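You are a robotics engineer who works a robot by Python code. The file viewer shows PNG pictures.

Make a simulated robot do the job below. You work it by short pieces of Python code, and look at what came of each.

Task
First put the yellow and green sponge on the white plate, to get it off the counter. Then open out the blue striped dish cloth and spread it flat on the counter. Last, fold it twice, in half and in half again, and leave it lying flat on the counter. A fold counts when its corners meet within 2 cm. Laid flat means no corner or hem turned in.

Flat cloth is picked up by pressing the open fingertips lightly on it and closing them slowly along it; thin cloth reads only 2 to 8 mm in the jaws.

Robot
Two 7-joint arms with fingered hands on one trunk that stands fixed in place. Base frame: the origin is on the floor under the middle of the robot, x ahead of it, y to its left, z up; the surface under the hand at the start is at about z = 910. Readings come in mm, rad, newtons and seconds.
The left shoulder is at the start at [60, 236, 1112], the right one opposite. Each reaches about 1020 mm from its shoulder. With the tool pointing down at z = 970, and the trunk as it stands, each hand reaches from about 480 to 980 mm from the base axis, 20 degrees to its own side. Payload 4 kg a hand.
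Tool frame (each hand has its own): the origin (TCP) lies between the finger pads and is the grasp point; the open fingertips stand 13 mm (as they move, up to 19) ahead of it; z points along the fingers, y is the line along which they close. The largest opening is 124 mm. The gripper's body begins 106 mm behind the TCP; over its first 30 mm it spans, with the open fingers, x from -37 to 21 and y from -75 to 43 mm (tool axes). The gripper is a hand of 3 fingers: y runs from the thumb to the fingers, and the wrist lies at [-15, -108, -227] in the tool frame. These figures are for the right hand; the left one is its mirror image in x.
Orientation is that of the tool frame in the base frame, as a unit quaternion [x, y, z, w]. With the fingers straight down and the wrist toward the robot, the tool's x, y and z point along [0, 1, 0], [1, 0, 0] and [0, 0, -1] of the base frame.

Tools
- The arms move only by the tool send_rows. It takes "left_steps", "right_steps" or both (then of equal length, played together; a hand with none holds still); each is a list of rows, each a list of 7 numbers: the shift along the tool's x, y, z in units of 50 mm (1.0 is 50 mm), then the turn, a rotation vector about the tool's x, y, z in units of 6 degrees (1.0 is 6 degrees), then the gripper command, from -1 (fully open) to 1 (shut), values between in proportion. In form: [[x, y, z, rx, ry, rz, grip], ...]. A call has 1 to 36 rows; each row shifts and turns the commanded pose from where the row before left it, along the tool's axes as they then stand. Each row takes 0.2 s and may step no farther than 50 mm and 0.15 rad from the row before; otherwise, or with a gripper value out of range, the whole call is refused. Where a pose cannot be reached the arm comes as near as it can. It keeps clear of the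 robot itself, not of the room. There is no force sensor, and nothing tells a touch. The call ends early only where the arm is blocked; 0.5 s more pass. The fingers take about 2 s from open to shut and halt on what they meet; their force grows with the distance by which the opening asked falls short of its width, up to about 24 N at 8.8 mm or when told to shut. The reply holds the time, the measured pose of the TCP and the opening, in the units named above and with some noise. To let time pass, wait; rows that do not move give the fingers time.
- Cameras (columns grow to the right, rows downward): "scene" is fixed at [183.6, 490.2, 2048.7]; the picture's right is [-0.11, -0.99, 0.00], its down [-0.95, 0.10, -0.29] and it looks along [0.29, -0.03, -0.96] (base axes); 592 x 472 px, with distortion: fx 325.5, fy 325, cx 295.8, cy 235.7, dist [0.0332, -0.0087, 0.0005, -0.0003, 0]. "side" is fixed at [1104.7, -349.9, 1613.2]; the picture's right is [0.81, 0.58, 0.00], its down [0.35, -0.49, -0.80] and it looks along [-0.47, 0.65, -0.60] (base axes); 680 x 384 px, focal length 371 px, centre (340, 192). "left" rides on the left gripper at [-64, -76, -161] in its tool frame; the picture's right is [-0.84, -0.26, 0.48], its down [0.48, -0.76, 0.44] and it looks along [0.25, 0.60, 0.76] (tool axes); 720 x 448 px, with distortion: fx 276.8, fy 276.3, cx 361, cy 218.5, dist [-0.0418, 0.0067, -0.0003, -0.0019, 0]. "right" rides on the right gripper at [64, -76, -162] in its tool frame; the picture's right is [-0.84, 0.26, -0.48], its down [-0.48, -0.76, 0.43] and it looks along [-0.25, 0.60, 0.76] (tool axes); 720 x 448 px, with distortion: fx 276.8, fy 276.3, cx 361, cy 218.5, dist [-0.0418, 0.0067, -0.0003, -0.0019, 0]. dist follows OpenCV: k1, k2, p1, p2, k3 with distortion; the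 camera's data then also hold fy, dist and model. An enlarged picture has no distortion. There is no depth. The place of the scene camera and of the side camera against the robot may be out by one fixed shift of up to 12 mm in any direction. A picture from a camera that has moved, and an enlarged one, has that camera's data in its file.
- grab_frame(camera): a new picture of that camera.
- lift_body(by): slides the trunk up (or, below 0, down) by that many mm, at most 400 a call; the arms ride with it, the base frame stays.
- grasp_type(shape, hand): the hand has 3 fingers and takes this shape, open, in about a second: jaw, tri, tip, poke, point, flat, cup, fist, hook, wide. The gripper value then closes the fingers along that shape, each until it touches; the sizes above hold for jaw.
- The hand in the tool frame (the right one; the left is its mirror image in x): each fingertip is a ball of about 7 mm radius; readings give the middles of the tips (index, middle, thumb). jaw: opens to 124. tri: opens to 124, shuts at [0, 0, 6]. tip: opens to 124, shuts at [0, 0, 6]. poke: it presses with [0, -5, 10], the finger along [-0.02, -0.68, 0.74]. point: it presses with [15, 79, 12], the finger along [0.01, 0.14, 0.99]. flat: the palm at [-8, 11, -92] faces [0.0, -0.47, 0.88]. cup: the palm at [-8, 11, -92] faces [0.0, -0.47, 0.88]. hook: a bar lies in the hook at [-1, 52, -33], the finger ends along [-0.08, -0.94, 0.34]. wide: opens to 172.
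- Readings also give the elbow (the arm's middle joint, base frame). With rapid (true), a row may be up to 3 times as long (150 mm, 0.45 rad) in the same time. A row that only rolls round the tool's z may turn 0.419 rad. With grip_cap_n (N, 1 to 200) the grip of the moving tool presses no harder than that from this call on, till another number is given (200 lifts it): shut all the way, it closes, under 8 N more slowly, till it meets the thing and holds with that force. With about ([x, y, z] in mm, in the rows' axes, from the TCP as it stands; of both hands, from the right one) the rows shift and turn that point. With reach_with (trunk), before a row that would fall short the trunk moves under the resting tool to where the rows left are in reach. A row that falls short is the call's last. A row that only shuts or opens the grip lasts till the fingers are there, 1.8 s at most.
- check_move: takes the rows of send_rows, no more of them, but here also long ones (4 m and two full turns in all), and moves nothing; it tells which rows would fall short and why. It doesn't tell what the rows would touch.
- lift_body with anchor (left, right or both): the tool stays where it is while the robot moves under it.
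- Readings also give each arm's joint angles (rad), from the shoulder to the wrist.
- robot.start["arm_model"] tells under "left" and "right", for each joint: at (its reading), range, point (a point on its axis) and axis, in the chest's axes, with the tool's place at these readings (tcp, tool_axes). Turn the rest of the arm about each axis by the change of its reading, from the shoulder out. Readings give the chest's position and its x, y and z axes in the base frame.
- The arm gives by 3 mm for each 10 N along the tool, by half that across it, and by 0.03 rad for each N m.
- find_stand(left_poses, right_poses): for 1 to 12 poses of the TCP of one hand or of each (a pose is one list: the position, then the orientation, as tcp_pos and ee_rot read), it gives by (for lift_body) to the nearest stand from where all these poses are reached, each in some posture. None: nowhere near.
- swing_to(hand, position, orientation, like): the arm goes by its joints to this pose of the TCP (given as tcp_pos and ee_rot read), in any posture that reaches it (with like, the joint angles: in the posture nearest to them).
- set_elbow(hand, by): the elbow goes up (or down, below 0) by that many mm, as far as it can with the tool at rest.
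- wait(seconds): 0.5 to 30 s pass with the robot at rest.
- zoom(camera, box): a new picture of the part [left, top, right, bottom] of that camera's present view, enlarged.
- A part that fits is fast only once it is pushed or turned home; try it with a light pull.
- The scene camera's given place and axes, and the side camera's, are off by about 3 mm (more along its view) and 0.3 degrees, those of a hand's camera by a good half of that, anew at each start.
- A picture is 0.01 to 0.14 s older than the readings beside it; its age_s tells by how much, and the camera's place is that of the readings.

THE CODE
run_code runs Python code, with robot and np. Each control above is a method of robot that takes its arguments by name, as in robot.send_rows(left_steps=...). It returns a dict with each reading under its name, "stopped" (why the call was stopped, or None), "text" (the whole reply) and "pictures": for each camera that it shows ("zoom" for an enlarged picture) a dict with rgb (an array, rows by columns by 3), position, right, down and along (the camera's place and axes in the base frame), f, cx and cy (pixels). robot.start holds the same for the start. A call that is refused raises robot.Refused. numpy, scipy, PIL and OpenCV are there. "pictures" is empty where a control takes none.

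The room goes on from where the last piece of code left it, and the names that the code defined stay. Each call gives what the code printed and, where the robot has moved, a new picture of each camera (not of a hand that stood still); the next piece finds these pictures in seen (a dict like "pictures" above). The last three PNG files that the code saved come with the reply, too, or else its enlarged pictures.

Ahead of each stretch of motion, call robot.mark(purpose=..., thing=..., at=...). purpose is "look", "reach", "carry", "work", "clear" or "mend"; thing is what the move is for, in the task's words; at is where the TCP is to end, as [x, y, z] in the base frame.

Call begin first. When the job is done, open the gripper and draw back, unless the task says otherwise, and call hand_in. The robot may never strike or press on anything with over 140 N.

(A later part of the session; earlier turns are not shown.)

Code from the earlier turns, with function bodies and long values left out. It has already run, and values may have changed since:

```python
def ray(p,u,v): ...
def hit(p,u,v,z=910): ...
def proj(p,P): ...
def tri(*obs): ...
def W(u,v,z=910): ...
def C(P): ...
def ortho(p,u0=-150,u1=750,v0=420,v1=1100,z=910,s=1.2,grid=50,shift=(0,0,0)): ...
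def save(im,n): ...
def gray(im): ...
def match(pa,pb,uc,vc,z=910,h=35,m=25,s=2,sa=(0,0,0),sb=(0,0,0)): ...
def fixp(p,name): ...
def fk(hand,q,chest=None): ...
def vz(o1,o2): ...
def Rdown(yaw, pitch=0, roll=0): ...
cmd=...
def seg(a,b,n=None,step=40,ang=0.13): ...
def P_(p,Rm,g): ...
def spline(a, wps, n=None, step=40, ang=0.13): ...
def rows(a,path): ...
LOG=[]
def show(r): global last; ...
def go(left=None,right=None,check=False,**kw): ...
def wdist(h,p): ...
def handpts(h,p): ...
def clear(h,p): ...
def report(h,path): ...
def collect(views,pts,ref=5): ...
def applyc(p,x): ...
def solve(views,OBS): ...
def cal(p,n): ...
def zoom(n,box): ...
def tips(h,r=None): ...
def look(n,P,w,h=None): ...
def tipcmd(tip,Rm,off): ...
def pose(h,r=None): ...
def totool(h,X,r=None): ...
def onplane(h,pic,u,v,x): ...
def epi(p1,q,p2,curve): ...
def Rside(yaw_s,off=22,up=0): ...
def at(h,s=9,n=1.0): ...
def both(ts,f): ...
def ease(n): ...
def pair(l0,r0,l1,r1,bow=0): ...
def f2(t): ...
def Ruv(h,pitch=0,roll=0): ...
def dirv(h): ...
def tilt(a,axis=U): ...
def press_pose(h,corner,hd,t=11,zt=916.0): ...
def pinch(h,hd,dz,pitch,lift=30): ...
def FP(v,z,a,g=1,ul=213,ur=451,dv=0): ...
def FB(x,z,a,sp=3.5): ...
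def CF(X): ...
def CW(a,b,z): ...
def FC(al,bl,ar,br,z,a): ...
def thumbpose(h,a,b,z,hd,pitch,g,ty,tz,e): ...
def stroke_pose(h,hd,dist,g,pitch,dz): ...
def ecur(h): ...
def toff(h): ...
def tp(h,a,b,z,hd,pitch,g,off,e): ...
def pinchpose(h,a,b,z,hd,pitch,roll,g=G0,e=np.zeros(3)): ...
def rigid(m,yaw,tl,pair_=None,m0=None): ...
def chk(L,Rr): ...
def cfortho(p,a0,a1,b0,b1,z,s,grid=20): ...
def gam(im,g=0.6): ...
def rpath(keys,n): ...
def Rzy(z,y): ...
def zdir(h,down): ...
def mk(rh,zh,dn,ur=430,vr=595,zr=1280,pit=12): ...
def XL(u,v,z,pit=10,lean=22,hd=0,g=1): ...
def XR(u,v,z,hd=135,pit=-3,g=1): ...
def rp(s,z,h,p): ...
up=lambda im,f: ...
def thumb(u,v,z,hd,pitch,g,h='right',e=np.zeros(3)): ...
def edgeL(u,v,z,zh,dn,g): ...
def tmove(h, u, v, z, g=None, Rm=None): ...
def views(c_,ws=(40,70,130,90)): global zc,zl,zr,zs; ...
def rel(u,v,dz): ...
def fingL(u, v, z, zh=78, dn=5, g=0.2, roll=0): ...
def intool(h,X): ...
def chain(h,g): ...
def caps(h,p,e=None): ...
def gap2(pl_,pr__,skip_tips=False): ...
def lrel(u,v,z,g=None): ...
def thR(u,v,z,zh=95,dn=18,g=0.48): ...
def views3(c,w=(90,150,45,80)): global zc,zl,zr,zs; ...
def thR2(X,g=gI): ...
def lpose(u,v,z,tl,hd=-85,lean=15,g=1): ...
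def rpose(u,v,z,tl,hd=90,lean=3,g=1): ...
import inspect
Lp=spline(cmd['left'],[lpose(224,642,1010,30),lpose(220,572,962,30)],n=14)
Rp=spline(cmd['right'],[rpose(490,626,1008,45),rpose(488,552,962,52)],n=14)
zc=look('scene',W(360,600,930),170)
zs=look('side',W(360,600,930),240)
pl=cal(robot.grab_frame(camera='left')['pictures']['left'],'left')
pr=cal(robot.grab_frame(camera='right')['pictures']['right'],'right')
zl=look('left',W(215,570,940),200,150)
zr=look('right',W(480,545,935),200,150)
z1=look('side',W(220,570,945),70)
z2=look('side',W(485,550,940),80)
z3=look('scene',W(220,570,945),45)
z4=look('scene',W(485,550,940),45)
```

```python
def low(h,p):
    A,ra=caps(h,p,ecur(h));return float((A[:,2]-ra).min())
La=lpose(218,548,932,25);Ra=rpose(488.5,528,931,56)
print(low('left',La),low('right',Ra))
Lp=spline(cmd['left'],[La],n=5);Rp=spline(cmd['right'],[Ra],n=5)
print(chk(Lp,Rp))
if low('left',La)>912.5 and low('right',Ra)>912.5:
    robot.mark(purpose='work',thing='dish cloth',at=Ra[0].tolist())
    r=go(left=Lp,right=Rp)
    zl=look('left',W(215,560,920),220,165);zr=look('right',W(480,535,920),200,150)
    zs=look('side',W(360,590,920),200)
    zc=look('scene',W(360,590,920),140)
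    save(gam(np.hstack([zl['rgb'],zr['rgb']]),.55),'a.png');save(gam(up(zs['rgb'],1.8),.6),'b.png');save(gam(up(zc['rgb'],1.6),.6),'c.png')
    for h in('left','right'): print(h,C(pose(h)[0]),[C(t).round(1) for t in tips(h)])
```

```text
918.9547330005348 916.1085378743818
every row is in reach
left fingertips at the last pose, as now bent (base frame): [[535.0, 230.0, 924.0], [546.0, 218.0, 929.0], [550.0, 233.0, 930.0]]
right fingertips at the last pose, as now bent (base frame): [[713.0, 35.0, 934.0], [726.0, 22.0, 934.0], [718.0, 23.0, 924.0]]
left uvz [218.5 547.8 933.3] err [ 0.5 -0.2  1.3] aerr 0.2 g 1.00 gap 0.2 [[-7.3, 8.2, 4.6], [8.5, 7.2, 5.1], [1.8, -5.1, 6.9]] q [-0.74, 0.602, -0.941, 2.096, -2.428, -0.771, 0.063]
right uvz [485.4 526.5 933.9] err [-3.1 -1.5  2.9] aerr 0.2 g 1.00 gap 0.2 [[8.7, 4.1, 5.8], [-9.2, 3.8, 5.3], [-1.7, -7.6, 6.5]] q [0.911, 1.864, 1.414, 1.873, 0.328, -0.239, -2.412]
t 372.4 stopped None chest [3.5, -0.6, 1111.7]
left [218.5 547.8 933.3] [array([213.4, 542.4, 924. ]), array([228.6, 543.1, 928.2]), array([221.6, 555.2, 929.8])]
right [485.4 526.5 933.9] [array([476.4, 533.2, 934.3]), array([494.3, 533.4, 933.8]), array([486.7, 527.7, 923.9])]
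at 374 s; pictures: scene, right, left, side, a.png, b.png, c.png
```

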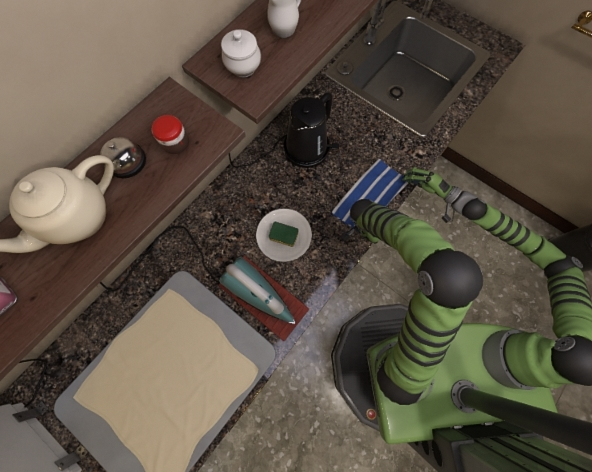

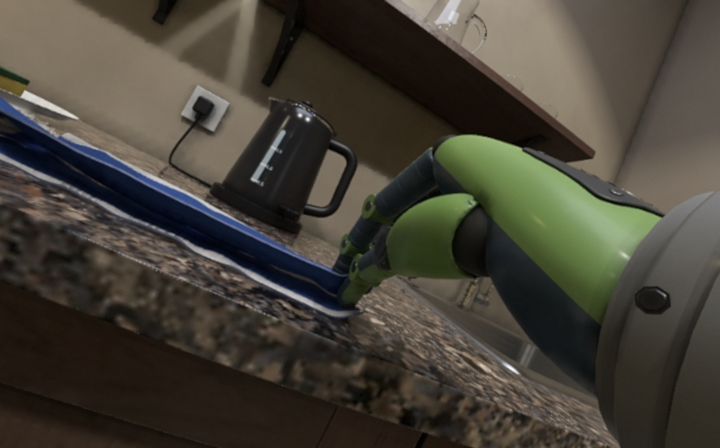

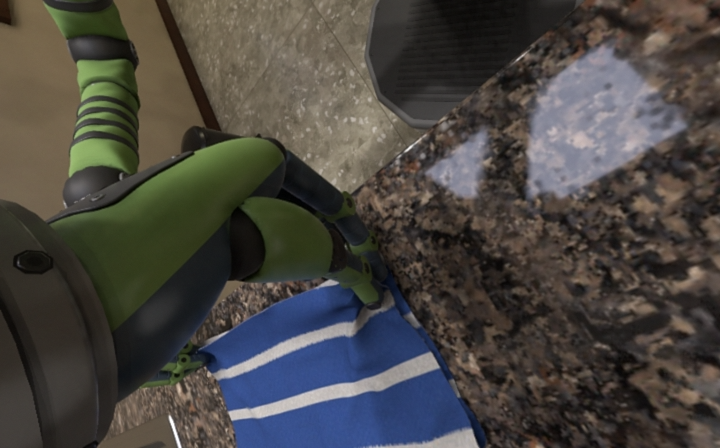

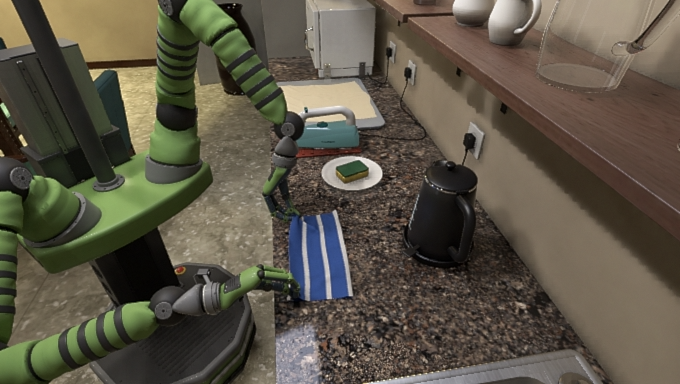

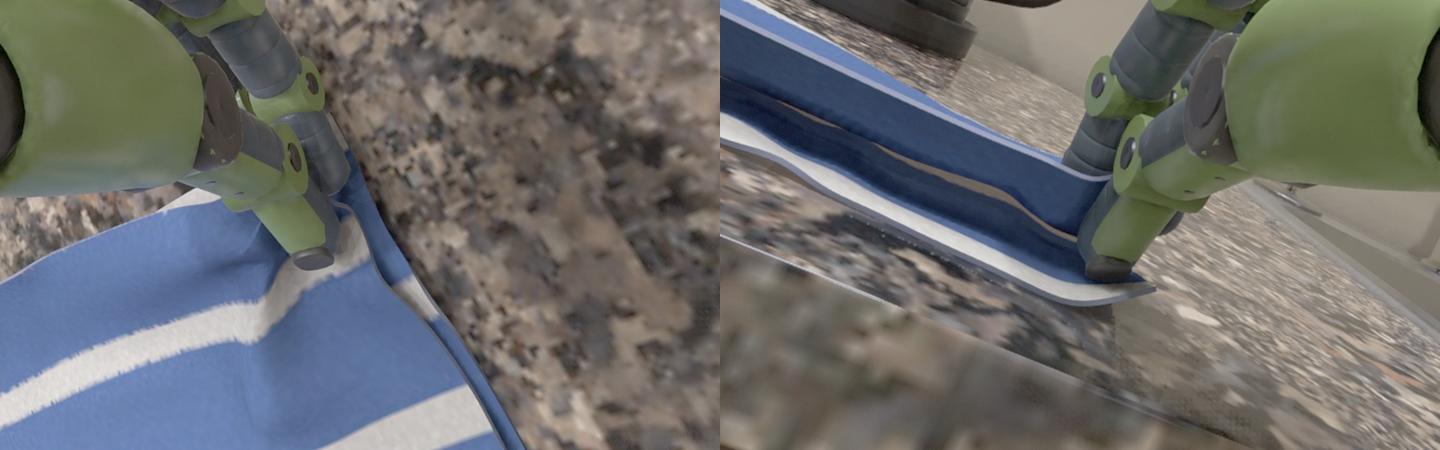

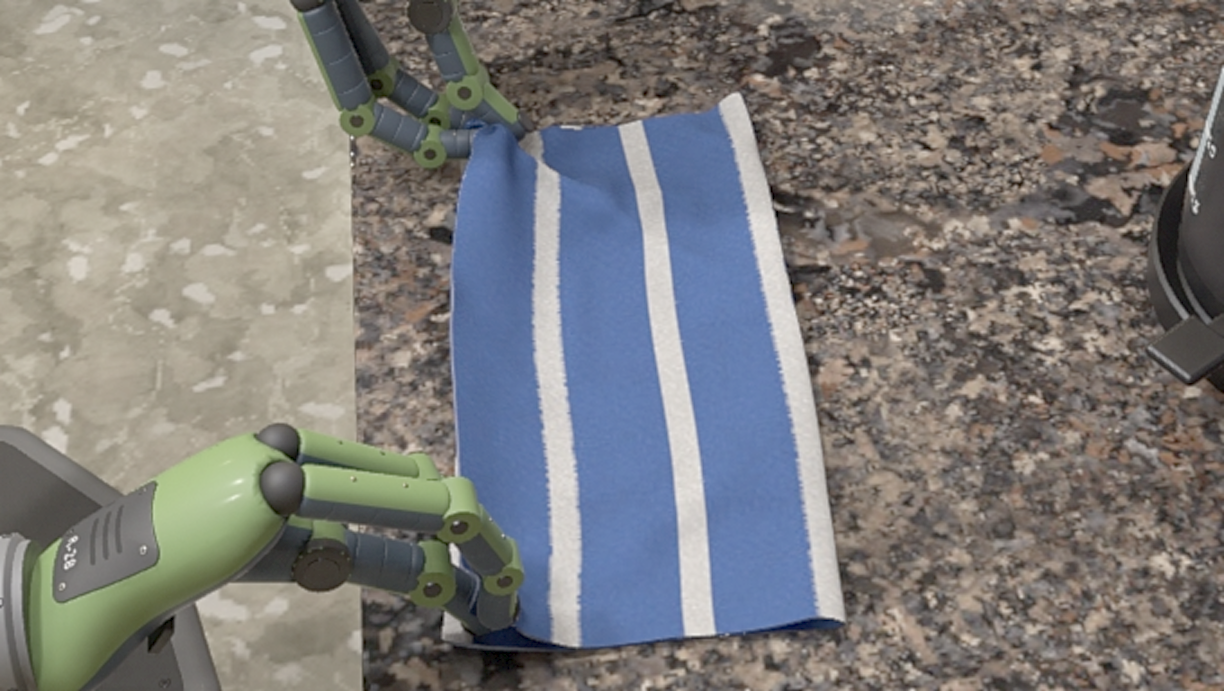

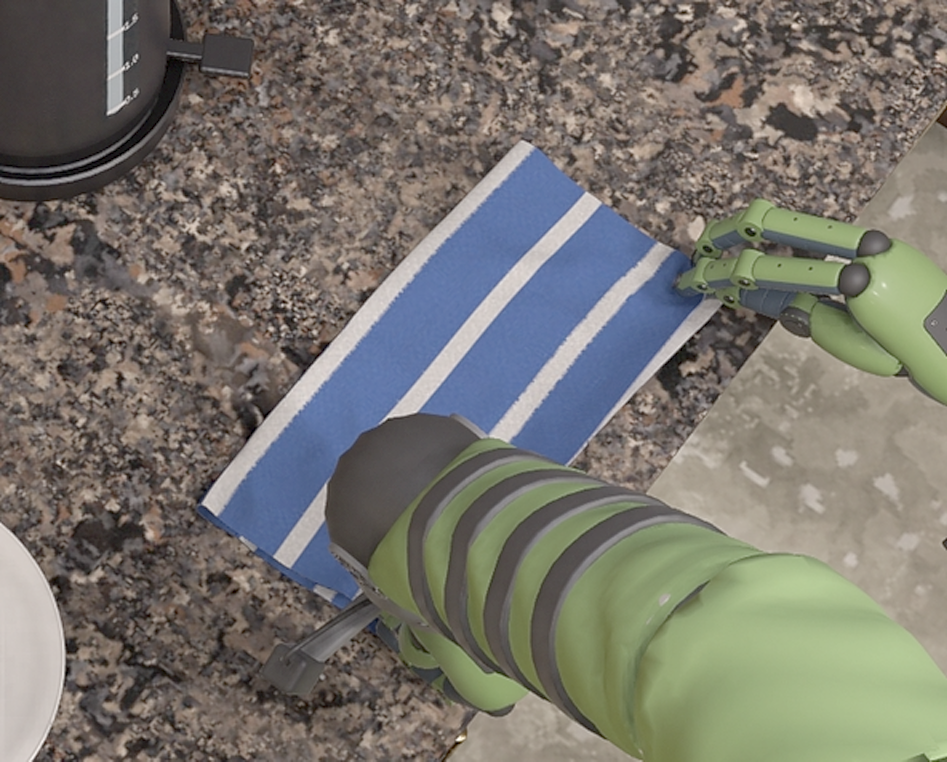

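```python
save(gam(ortho(zs,170,540,480,700,915,3,25),.6),'a.png')
save(gam(ortho(zc,170,540,480,700,915,3,25),.6),'b.png')
pl=cal(robot.grab_frame(camera='left')['pictures']['left'],'left')
save(gam(ortho(pl,170,540,480,700,915,3,25),.6),'c.png')
```

```text
at 378 s; pictures: a.png, b.png, c.png
```

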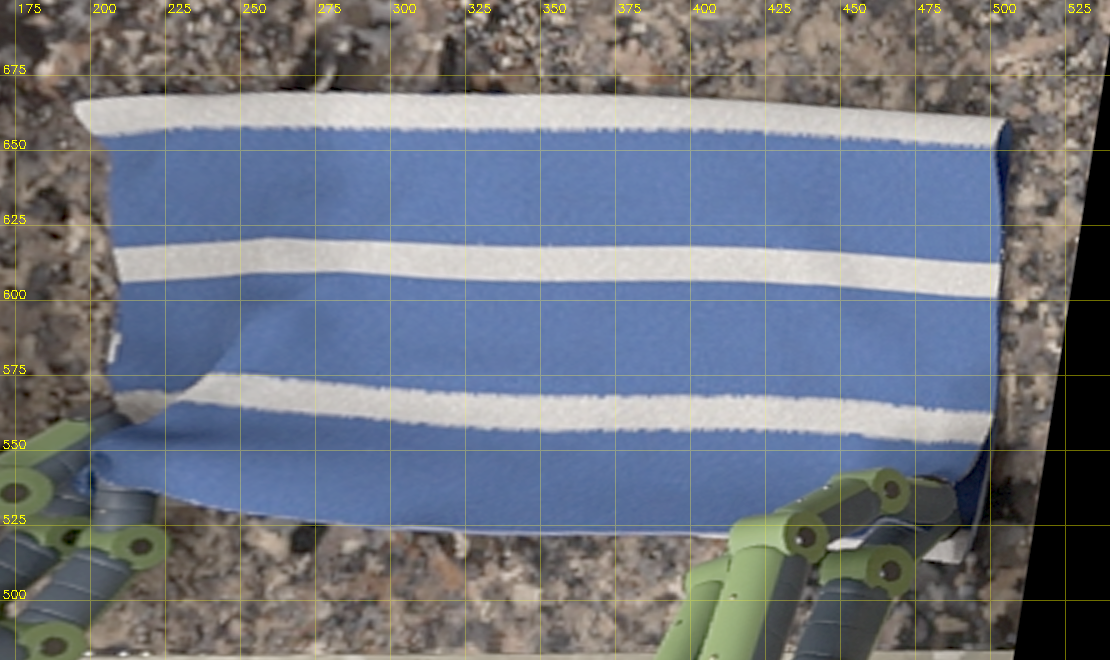

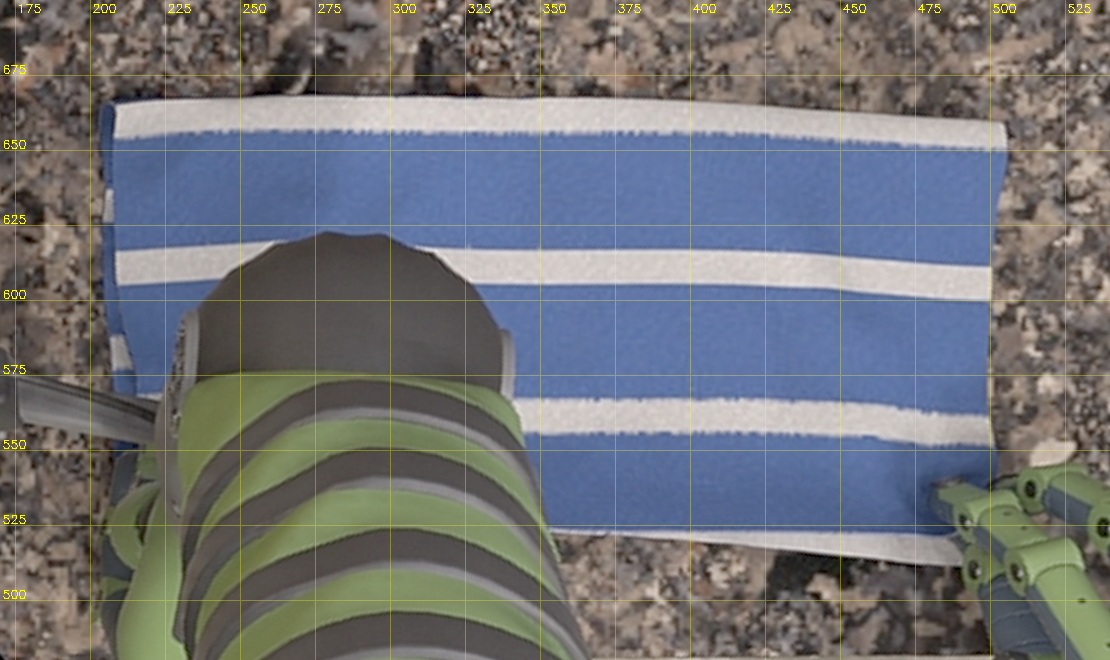

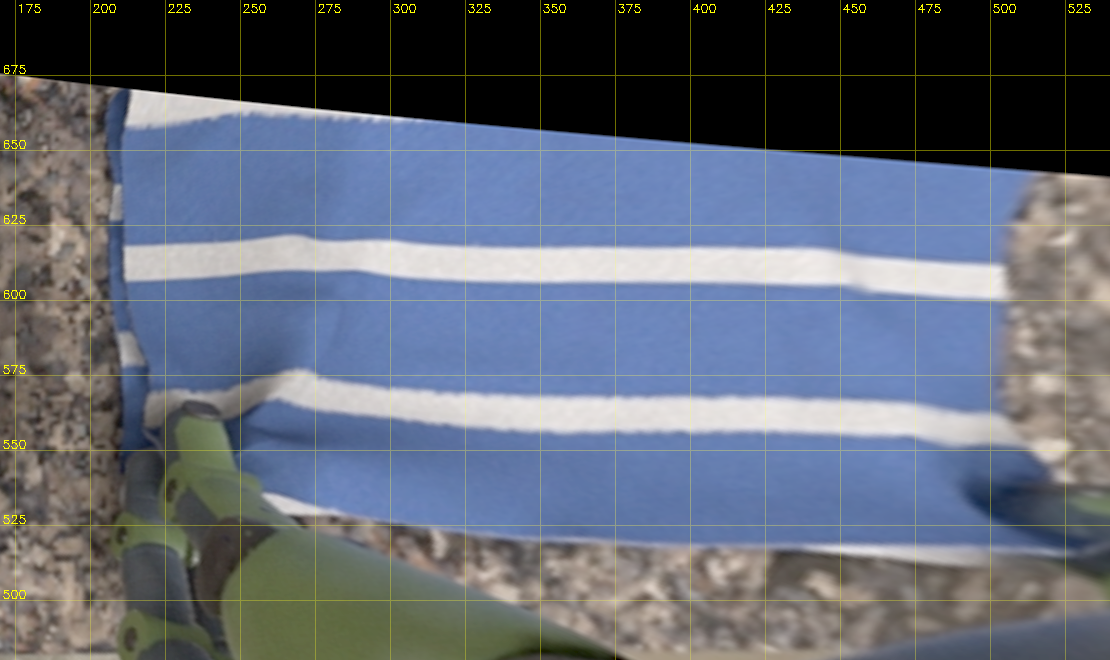

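```python
Lp=seg(cmd['left'],lpose(217,547,936,25,g=.55),5)
Lp+=spline(Lp[-1],[lpose(213,522,938,25,g=.5),lpose(212,508,958,22,g=.5)],n=6)
Rp=seg(cmd['right'],rpose(489,527,941,56,g=.62),5)
Rp+=spline(Rp[-1],[rpose(492,500,945,54,g=.58),rpose(493,488,965,46,g=.55)],n=6)
print(chk(Lp,Rp));print([round(low('left',p),1) for p in Lp],[round(low('right',p),1) for p in Rp])
```

```text
every row is in reach
left fingertips at the last pose, as now bent (base frame): [[502.0, 206.0, 950.0], [514.0, 194.0, 955.0], [517.0, 209.0, 956.0]]
right fingertips at the last pose, as now bent (base frame): [[688.0, 3.0, 967.0], [700.0, -10.0, 967.0], [691.0, -9.0, 958.0]]
[916.5, 916.2, 915.9, 915.6, 915.3, 915.3, 915.7, 916.6, 921.4, 929.8, 937.6] [916.7, 916.7, 916.7, 916.8, 916.8, 917.3, 918.9, 922.1, 927.7, 934.4, 940.3]
at 382 s; pictures: scene, side
```

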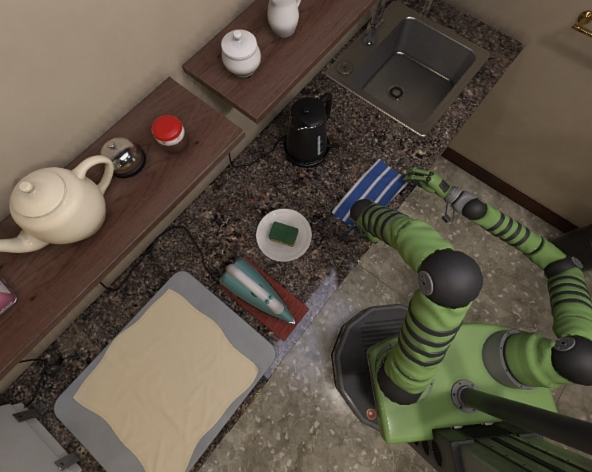

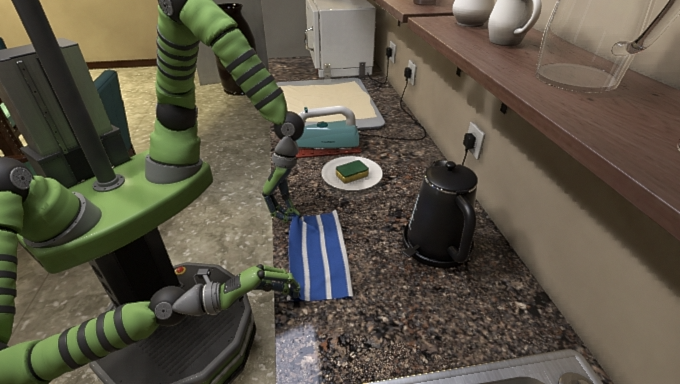

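```python
robot.mark(purpose='clear',thing='dish cloth',at=Rp[-1][0].tolist())
r=go(left=Lp[:5],right=Rp[:5])
def lookc(cl_=(215,555,920),cr_=(485,530,920)):
    global zl,zr,z1,z2,z3,z4
    zl=look('left',W(*cl_),200,150);zr=look('right',W(*cr_),180,135)
    z1=look('side',W(*cl_),65);z2=look('side',W(*cr_),75)
    z3=look('scene',W(*cl_),45);z4=look('scene',W(*cr_),45)
    save(gam(np.hstack([zl['rgb'],zr['rgb']]),.55),'a.png');save(gam(np.hstack([z1['rgb'],z2['rgb']]),.6),'b.png');save(gam(np.hstack([z3['rgb'],z4['rgb']]),.6),'c.png')
lookc()
for h in('left','right'): print(h,C(pose(h)[0]),[C(t).round(1) for t in tips(h)])
```

```text
left uvz [217.4 545.2 937.5] err [ 0.4 -1.8  1.5] aerr 0.1 g 0.55 gap 26.5 [[-7.5, 20.6, 4.3], [8.6, 20.1, 3.2], [0.3, -19.3, 8.5]] q [-0.754, 0.592, -0.951, 2.1, -2.438, -0.778, 0.073]
right uvz [486.7 524.2 943.4] err [-2.3 -2.8  2.4] aerr 0.2 g 0.62 gap 22.4 [[8.0, 17.6, 5.4], [-9.0, 19.7, 5.3], [0.0, -18.8, 8.0]] q [0.908, 1.843, 1.422, 1.887, 0.337, -0.255, -2.398]
t 384.0 stopped None chest [3.4, -0.7, 1111.7]
left [217.4 545.2 937.5] [array([213. , 528.4, 923.5]), array([228.2, 528. , 929. ]), array([218.3, 566.3, 937.9])]
right [486.7 524.2 943.4] [array([478.4, 538.2, 955.2]), array([495.4, 540.1, 956.5]), array([486.2, 520.3, 923.4])]
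at 384 s; pictures: scene, right, left, side, a.png, b.png, c.png
```

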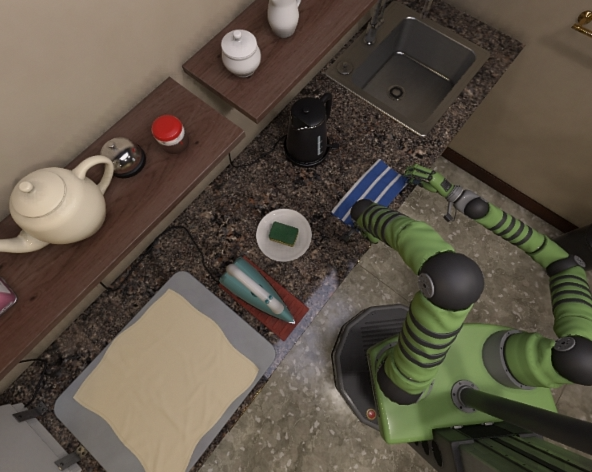

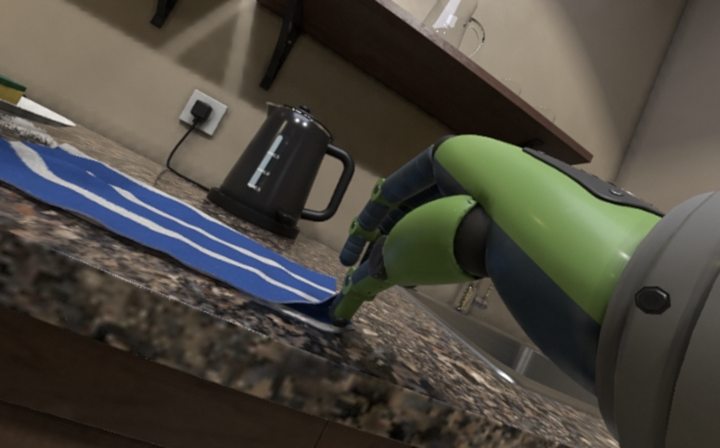

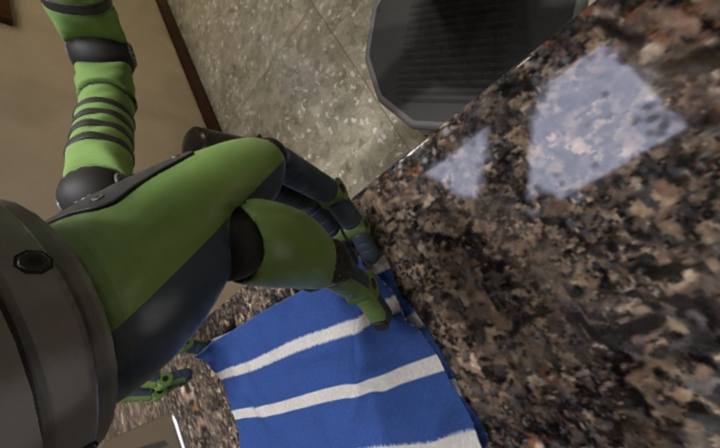

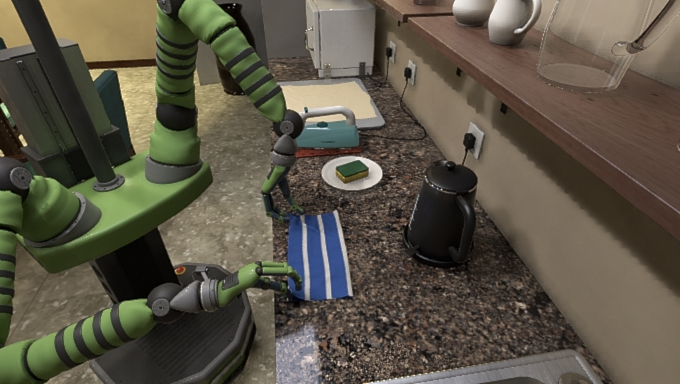

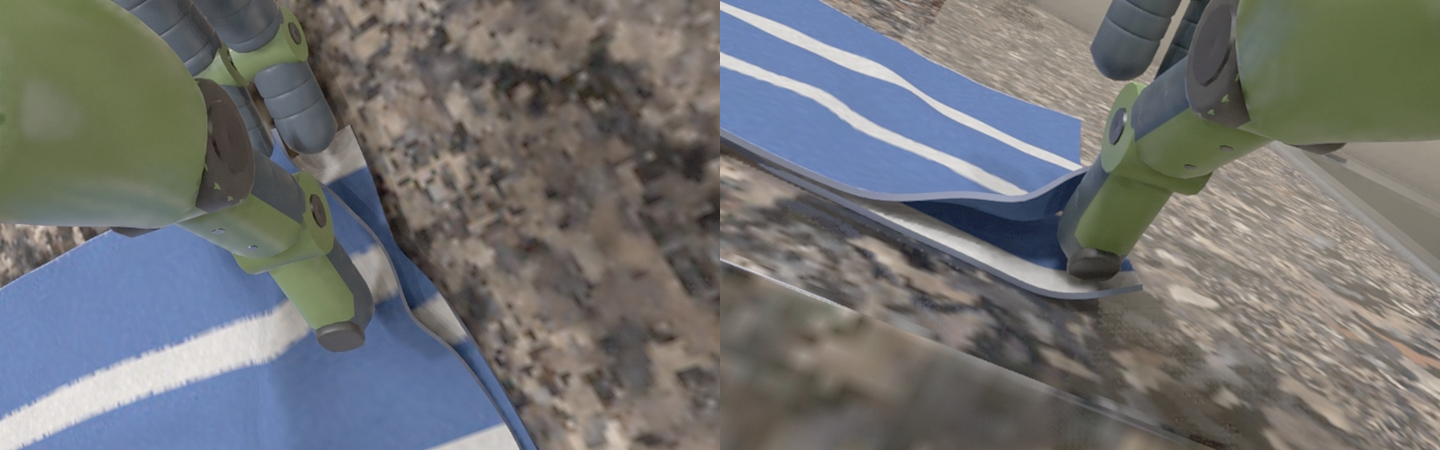

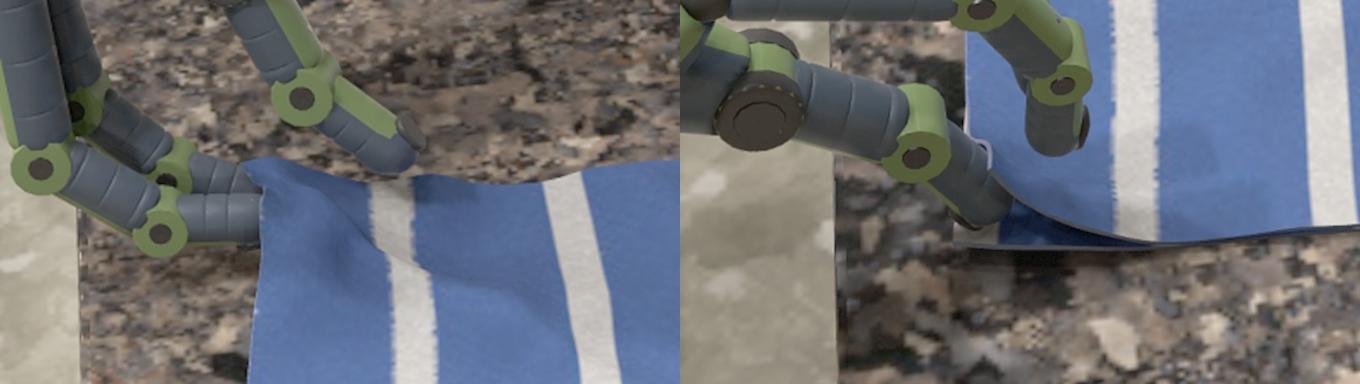

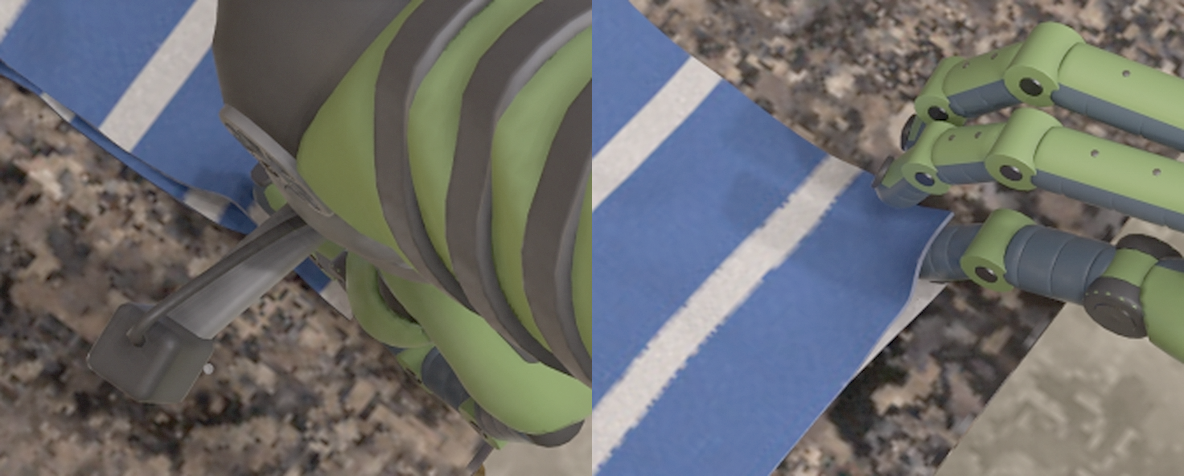

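```python
r=go(left=Lp[5:],right=Rp[5:])
lookc()
for h in('left','right'): print(h,C(pose(h)[0]),[C(t).round(1) for t in tips(h)])
```

```text
left uvz [211.9 507.  960.1] err [-0.1 -1.   2.1] aerr 0.3 g 0.50 gap 31.1 [[-7.3, 22.0, 4.8], [9.3, 21.5, 5.2], [0.5, -23.2, 7.5]] q [-0.862, 0.522, -1.002, 2.157, -2.482, -0.817, 0.159]
right uvz [489.8 484.4 967.7] err [-3.2 -3.6  2.7] aerr 0.2 g 0.55 gap 27.3 [[8.3, 19.3, 5.1], [-8.5, 20.9, 4.6], [-1.8, -21.6, 8.0]] q [0.913, 1.592, 1.398, 2.0, 0.536, -0.396, -2.33]
t 386.5 stopped None chest [0.9, -0.0, 1110.5]
left [211.9 507.  960.1] [array([207.9, 488.4, 946. ]), array([223.9, 488.7, 950.3]), array([212.4, 531.3, 961.8])]
right [489.8 484.4 967.7] [array([481.3, 501.2, 978.3]), array([498.1, 502.5, 979.2]), array([491.2, 475.2, 946.6])]
at 386 s; pictures: scene, right, left, side, a.png, b.png, c.png
```

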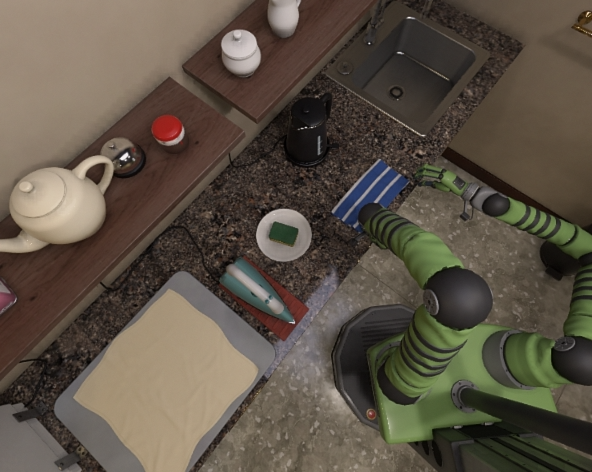

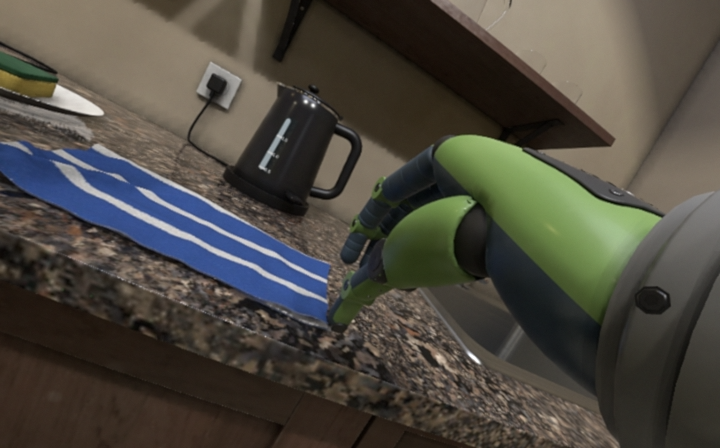

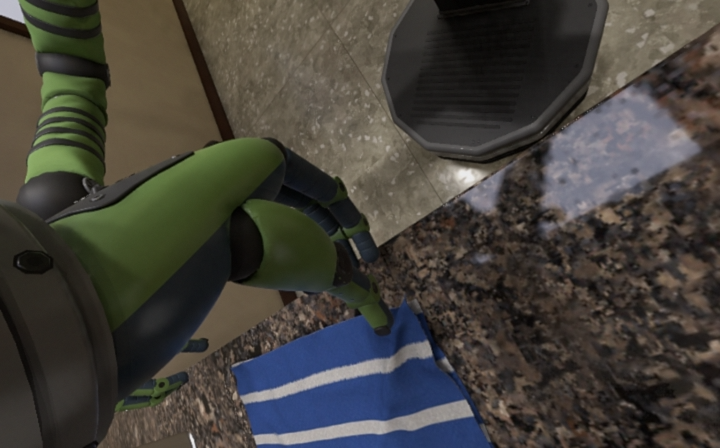

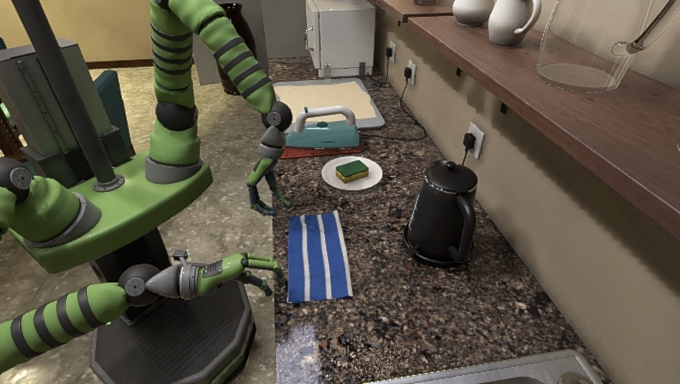

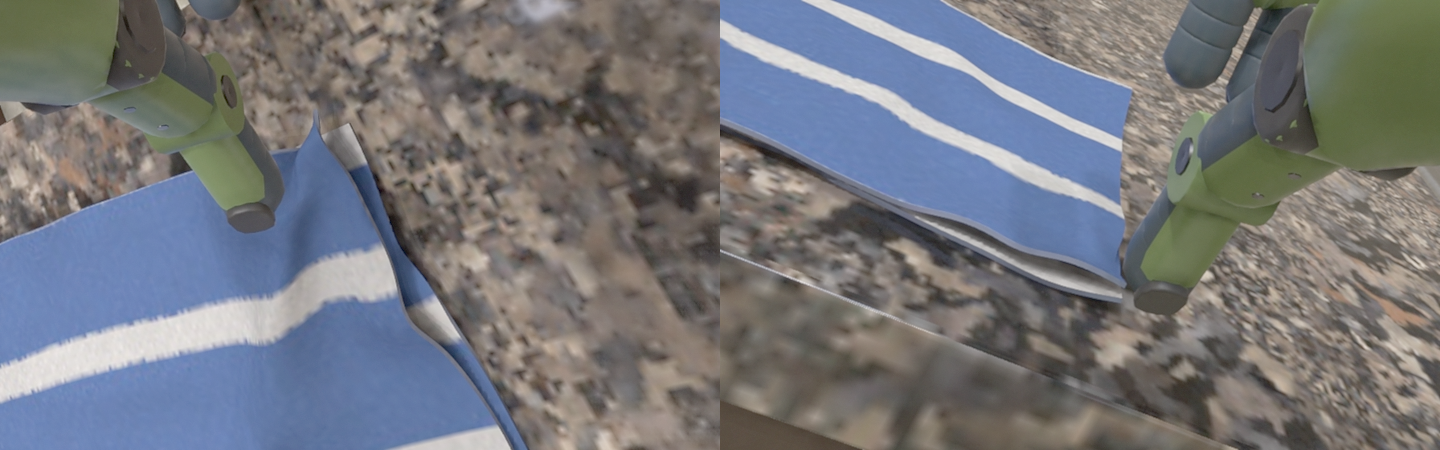

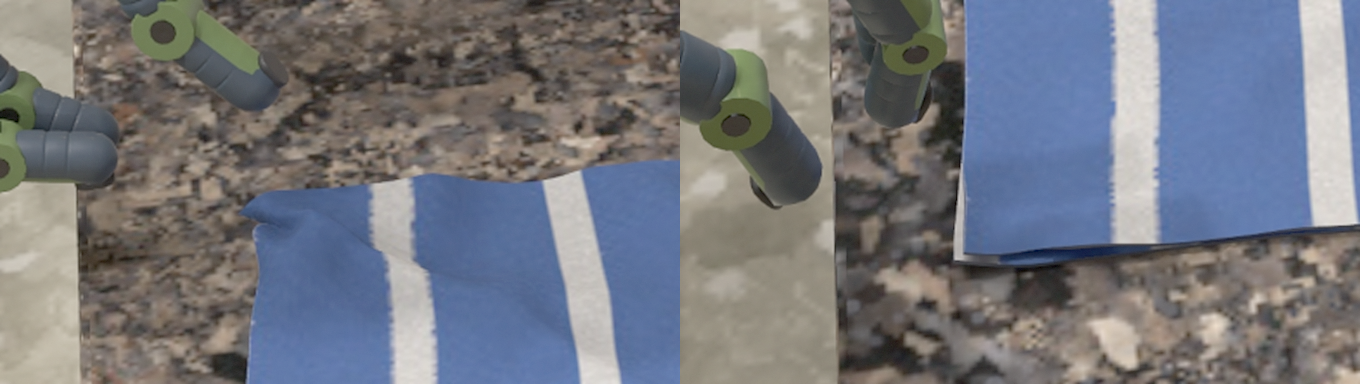

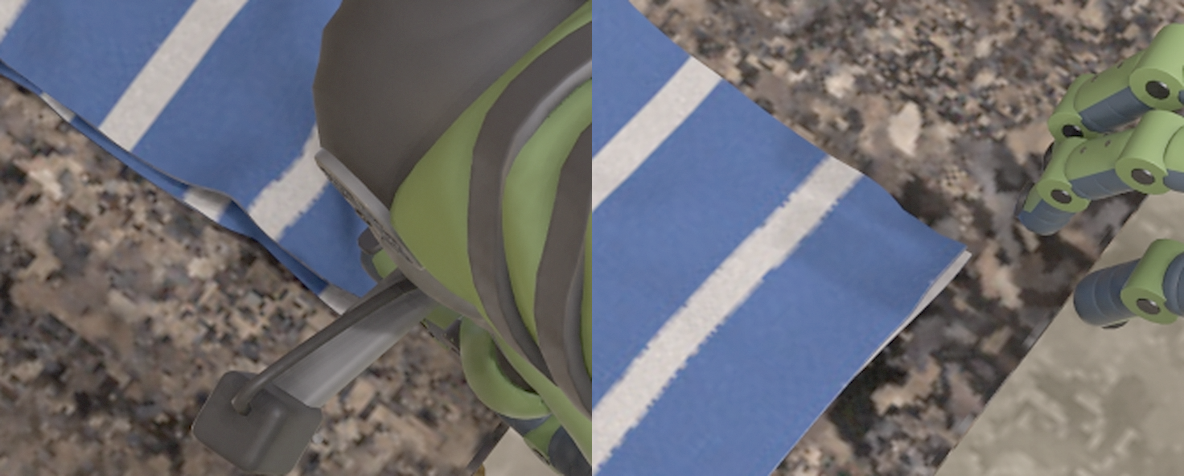

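```python
c=W(218,535,918)
zl=look('left',c,100,75);z1=look('side',c,40)
zr=look('right',c,110,80)
zs=look('side',W(355,590,915),200)
pl=cal(robot.grab_frame(camera='left')['pictures']['left'],'left')
save(gam(np.hstack([zl['rgb'],zr['rgb']]),.55),'a.png');save(gam(up(z1['rgb'],1.3),.6),'b.png')
save(gam(ortho(zs,170,540,480,700,915,3,25),.6),'c.png')
```

```text
at 386 s; pictures: a.png, b.png, c.png
```

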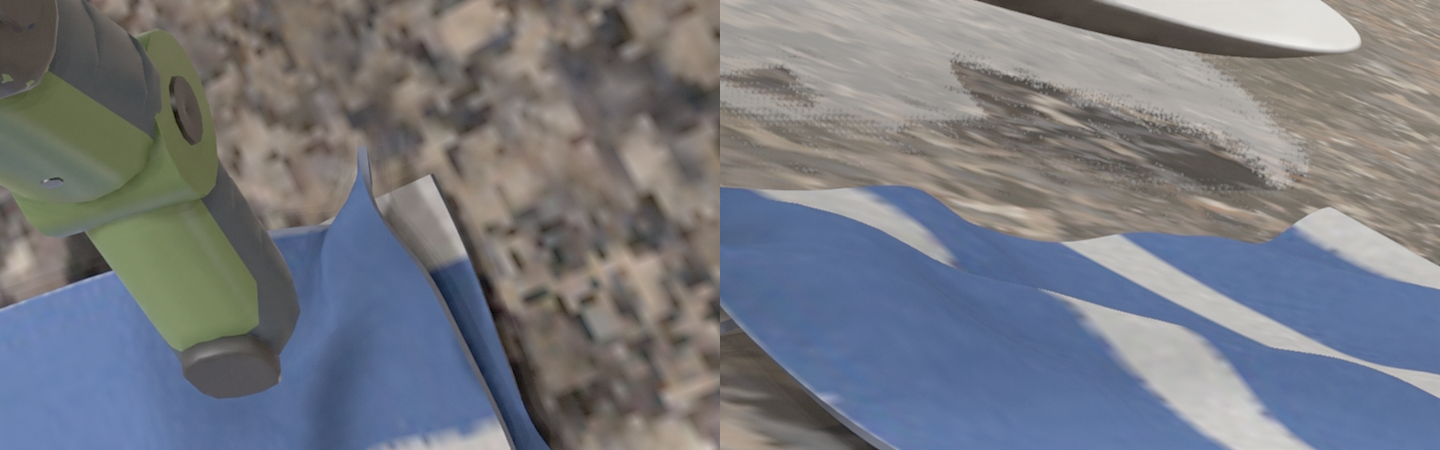

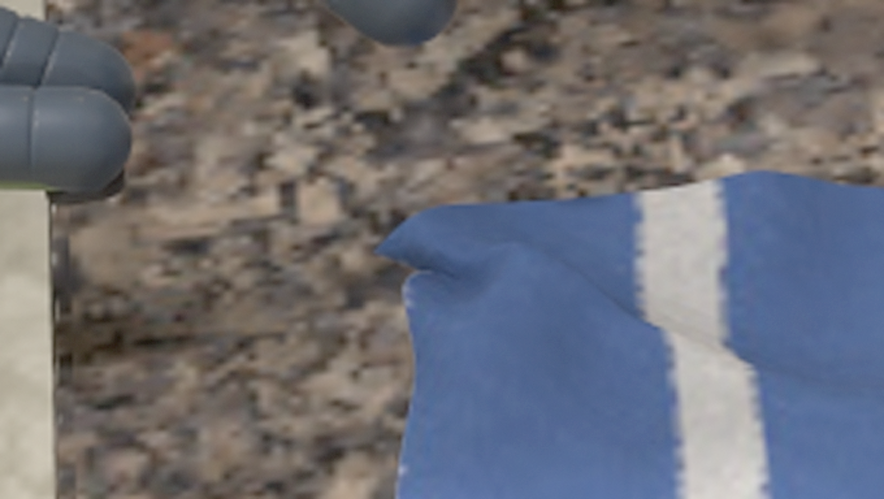

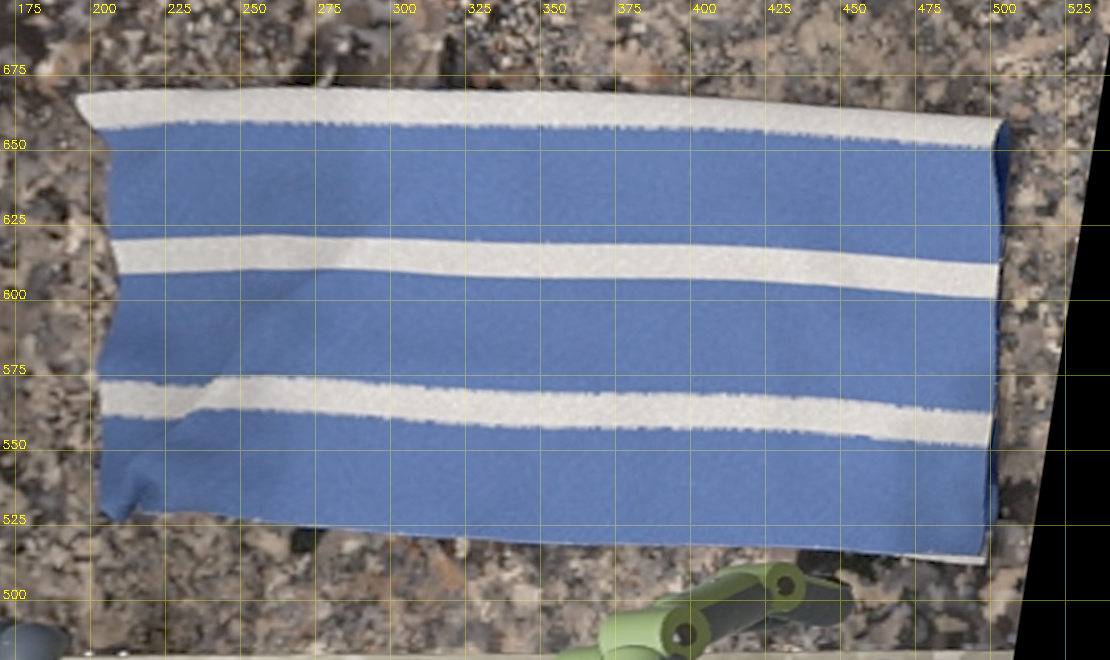

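```python
X,e=tri((zl,362,146),(z1,377/1.3,252/1.3));print('TL',C(X),e,'BL',C(hit(zl,431,175,912)))
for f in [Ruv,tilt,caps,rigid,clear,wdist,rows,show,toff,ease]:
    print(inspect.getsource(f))
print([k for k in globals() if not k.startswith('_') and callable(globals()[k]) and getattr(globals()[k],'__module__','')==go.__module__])
```

```text
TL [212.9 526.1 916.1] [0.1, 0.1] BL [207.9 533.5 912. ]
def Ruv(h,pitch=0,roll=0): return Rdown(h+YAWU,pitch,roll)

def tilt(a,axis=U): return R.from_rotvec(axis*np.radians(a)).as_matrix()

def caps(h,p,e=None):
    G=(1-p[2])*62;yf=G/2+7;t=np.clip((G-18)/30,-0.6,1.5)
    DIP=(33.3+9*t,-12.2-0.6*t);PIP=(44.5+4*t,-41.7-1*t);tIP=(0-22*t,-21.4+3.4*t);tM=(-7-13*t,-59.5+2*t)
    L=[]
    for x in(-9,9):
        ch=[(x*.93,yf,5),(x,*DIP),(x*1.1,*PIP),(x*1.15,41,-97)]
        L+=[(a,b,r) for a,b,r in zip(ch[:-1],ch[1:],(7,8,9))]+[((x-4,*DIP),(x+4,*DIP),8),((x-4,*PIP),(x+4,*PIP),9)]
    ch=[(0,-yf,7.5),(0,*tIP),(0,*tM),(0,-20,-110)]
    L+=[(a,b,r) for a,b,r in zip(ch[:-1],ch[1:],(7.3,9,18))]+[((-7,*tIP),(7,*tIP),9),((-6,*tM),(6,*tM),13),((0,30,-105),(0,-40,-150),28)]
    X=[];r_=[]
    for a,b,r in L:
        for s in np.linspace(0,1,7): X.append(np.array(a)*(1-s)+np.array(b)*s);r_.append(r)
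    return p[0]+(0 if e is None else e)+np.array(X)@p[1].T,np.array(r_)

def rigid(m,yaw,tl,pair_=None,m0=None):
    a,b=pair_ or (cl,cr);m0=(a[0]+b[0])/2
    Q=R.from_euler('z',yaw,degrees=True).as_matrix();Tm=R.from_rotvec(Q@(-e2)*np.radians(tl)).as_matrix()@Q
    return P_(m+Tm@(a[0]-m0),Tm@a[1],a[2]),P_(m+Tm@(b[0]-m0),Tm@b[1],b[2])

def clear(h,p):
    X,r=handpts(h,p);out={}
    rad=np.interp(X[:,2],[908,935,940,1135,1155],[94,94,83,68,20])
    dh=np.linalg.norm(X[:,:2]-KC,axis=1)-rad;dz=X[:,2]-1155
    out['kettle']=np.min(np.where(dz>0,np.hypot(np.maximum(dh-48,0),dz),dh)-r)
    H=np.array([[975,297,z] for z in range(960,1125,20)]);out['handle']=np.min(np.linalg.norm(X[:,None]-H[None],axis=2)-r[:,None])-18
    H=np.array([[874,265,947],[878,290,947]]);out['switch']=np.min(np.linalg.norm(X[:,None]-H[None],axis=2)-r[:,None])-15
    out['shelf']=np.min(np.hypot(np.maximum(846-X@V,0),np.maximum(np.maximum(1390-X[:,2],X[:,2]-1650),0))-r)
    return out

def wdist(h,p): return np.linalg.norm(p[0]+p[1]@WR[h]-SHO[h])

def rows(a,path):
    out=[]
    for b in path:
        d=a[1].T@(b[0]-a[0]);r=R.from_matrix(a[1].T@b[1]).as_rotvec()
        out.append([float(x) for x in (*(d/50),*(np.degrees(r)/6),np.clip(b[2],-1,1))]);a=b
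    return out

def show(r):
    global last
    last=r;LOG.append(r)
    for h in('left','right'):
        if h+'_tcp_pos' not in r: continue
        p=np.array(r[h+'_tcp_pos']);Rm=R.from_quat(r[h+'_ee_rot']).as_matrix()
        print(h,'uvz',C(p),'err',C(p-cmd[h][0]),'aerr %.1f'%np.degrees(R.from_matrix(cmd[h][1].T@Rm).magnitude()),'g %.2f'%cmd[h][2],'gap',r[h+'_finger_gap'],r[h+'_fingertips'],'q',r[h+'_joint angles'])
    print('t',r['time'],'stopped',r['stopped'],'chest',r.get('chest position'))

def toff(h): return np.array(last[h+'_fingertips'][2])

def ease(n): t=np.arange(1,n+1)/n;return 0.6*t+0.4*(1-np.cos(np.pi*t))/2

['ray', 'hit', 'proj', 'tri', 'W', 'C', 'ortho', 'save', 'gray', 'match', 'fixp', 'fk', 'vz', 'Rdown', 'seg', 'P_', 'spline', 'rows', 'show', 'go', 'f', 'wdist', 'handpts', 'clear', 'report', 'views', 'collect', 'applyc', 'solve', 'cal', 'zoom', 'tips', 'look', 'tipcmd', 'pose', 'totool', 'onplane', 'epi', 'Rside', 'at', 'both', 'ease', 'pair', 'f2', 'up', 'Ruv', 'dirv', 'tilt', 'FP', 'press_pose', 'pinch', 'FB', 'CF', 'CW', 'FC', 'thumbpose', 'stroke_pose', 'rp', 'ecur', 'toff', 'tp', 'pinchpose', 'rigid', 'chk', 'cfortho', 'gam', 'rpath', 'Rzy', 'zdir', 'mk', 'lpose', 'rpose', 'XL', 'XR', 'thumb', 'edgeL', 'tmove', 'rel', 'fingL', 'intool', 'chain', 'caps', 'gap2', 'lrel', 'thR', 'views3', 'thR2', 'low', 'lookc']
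at 386 s; pictures: none, as the robot has not moved
```

```python
for h in('left','right'):
    T=[]
    for r_ in LOG:
        if h+'_fingertips' in r_ and r_.get(h+'_shape')=='jaw':
            t=np.array(r_[h+'_fingertips']);T.append([r_[h+'_finger_gap'],*t[0][1:],*t[1][1:],*t[2]])
    T=np.array(T);print(h)
    for lo,hi in[(0,3),(3,10),(10,20),(20,30),(30,40),(40,50),(50,60),(60,80),(80,130)]:
        m=(T[:,0]>=lo)&(T[:,0]<hi)
        if m.any(): print(lo,hi,m.sum(),np.median(T[m],0).round(1))
```

```text
left
0 3 28 [ 0.2  3.9  3.6  7.   4.6  1.8 -5.1  6.6]
3 10 2 [  6.3   7.8   4.2   8.3   4.2   0.5 -11.6   7.4]
10 20 5 [ 11.6  13.8   4.7  12.8   4.9   0.  -12.5   7.7]
20 30 8 [ 26.7  20.2   4.5  20.5   4.    0.  -20.9   8.2]
30 40 12 [ 36.8  26.2   5.2  26.3   4.9   0.3 -25.7   8. ]
40 50 16 [ 48.5  31.7   4.8  32.1   5.5   0.9 -33.2   6.5]
50 60 1 [ 51.3  32.8   5.9  33.2   4.9  -1.1 -34.3   6.8]
60 80 1 [ 76.3  46.4   5.3  46.3   4.7  -0.3 -45.7   5.5]
80 130 3 [112.1  62.7   4.8  63.1   5.   -0.2 -64.2   4.4]
right
0 3 23 [ 0.5  4.6  3.5  8.1  4.3 -1.3 -5.6  6.7]
3 10 1 [  7.6   8.9   3.9  10.5   5.1   0.1 -12.    6.9]
10 20 13 [ 17.7  15.7   4.5  15.9   4.5  -0.4 -16.4   7.9]
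20 30 14 [ 27.2  20.2   4.7  19.8   5.2   0.3 -21.7   8. ]
30 40 9 [ 30.3  22.4   5.1  22.6   4.7  -1.3 -24.    8.6]
40 50 2 [ 42.4  27.9   5.2  28.7   4.9  -0.5 -29.4   7. ]
50 60 1 [ 57.   34.8   5.4  34.5   5.6  -0.1 -38.3   6.6]
80 130 6 [123.6  68.8   4.5  69.9   4.6   0.4 -68.9   2.4]
at 386 s; pictures: none, as the robot has not moved
```

```python
SA=-2.0   # strip axis angle in uv
def mp(h,Tu,Tv,zt,hd,pitch,roll,g,e=np.zeros(3)):
    # pose with the thumb ball at (Tu,Tv,zt); hd, roll are magnitudes (toe-in, lean outward)
    s=-1 if h=='left' else 1
    Rm=Ruv(SA+s*hd,pitch,s*roll)
    G=(1-g)*62;tz=np.interp(G,[0,8,18,32,45,55,80],[6.8,7.3,7.9,8.2,7.2,6.7,5.5])
    return P_(W(Tu,Tv,zt)-Rm@np.array([0,-(G/2+7.7),tz])-e,Rm,g)
a=mp('left',320,648,930,8,-2,10,.16);b=mp('right',317,538,930,8,-2,10,.16)
for h,p in(('left',a),('right',b)):
    X,r_=handpts(h,p);print(h,'cam',C(X[-2]),'wrist',C(X[-1]),wdist(h,p))
def short(t): return '\n'.join(l for l in t.split('\n') if 'fingertips at the last' not in l)
for hd,ro in[(15,8),(10,8),(8,10),(6,12),(4,12),(0,14)]:
    a=mp('left',320,648,930,hd,-2,ro,.16);b=mp('right',317,538,930,hd,-2,ro,.16)
    a1=mp('left',290,640,975,45,5,ro,.3);b1=mp('right',400,510,975,45,10,ro,.3)
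    print(hd,ro,'camdist',np.linalg.norm(handpts('left',a)[0][-2]-handpts('right',b)[0][-2]).round(),short(chk([a1,a],[b1,b])))
```

```text
left cam [ 278.7  621.1 1108.8] wrist [ 264.4  714.  1160.1] 640.7981561550963
right cam [ 277.6  567.8 1108.8] wrist [ 256.9  476.  1160.1] 602.3700524018851
15 8 camdist 52.0 every row is in reach
10 8 camdist 44.0 every row is in reach
8 10 camdist 53.0 every row is in reach
6 12 camdist 63.0 every row is in reach
4 12 camdist 60.0 every row is in reach
0 14 camdist 68.0 every row is in reach
at 386 s; pictures: scene, side
```

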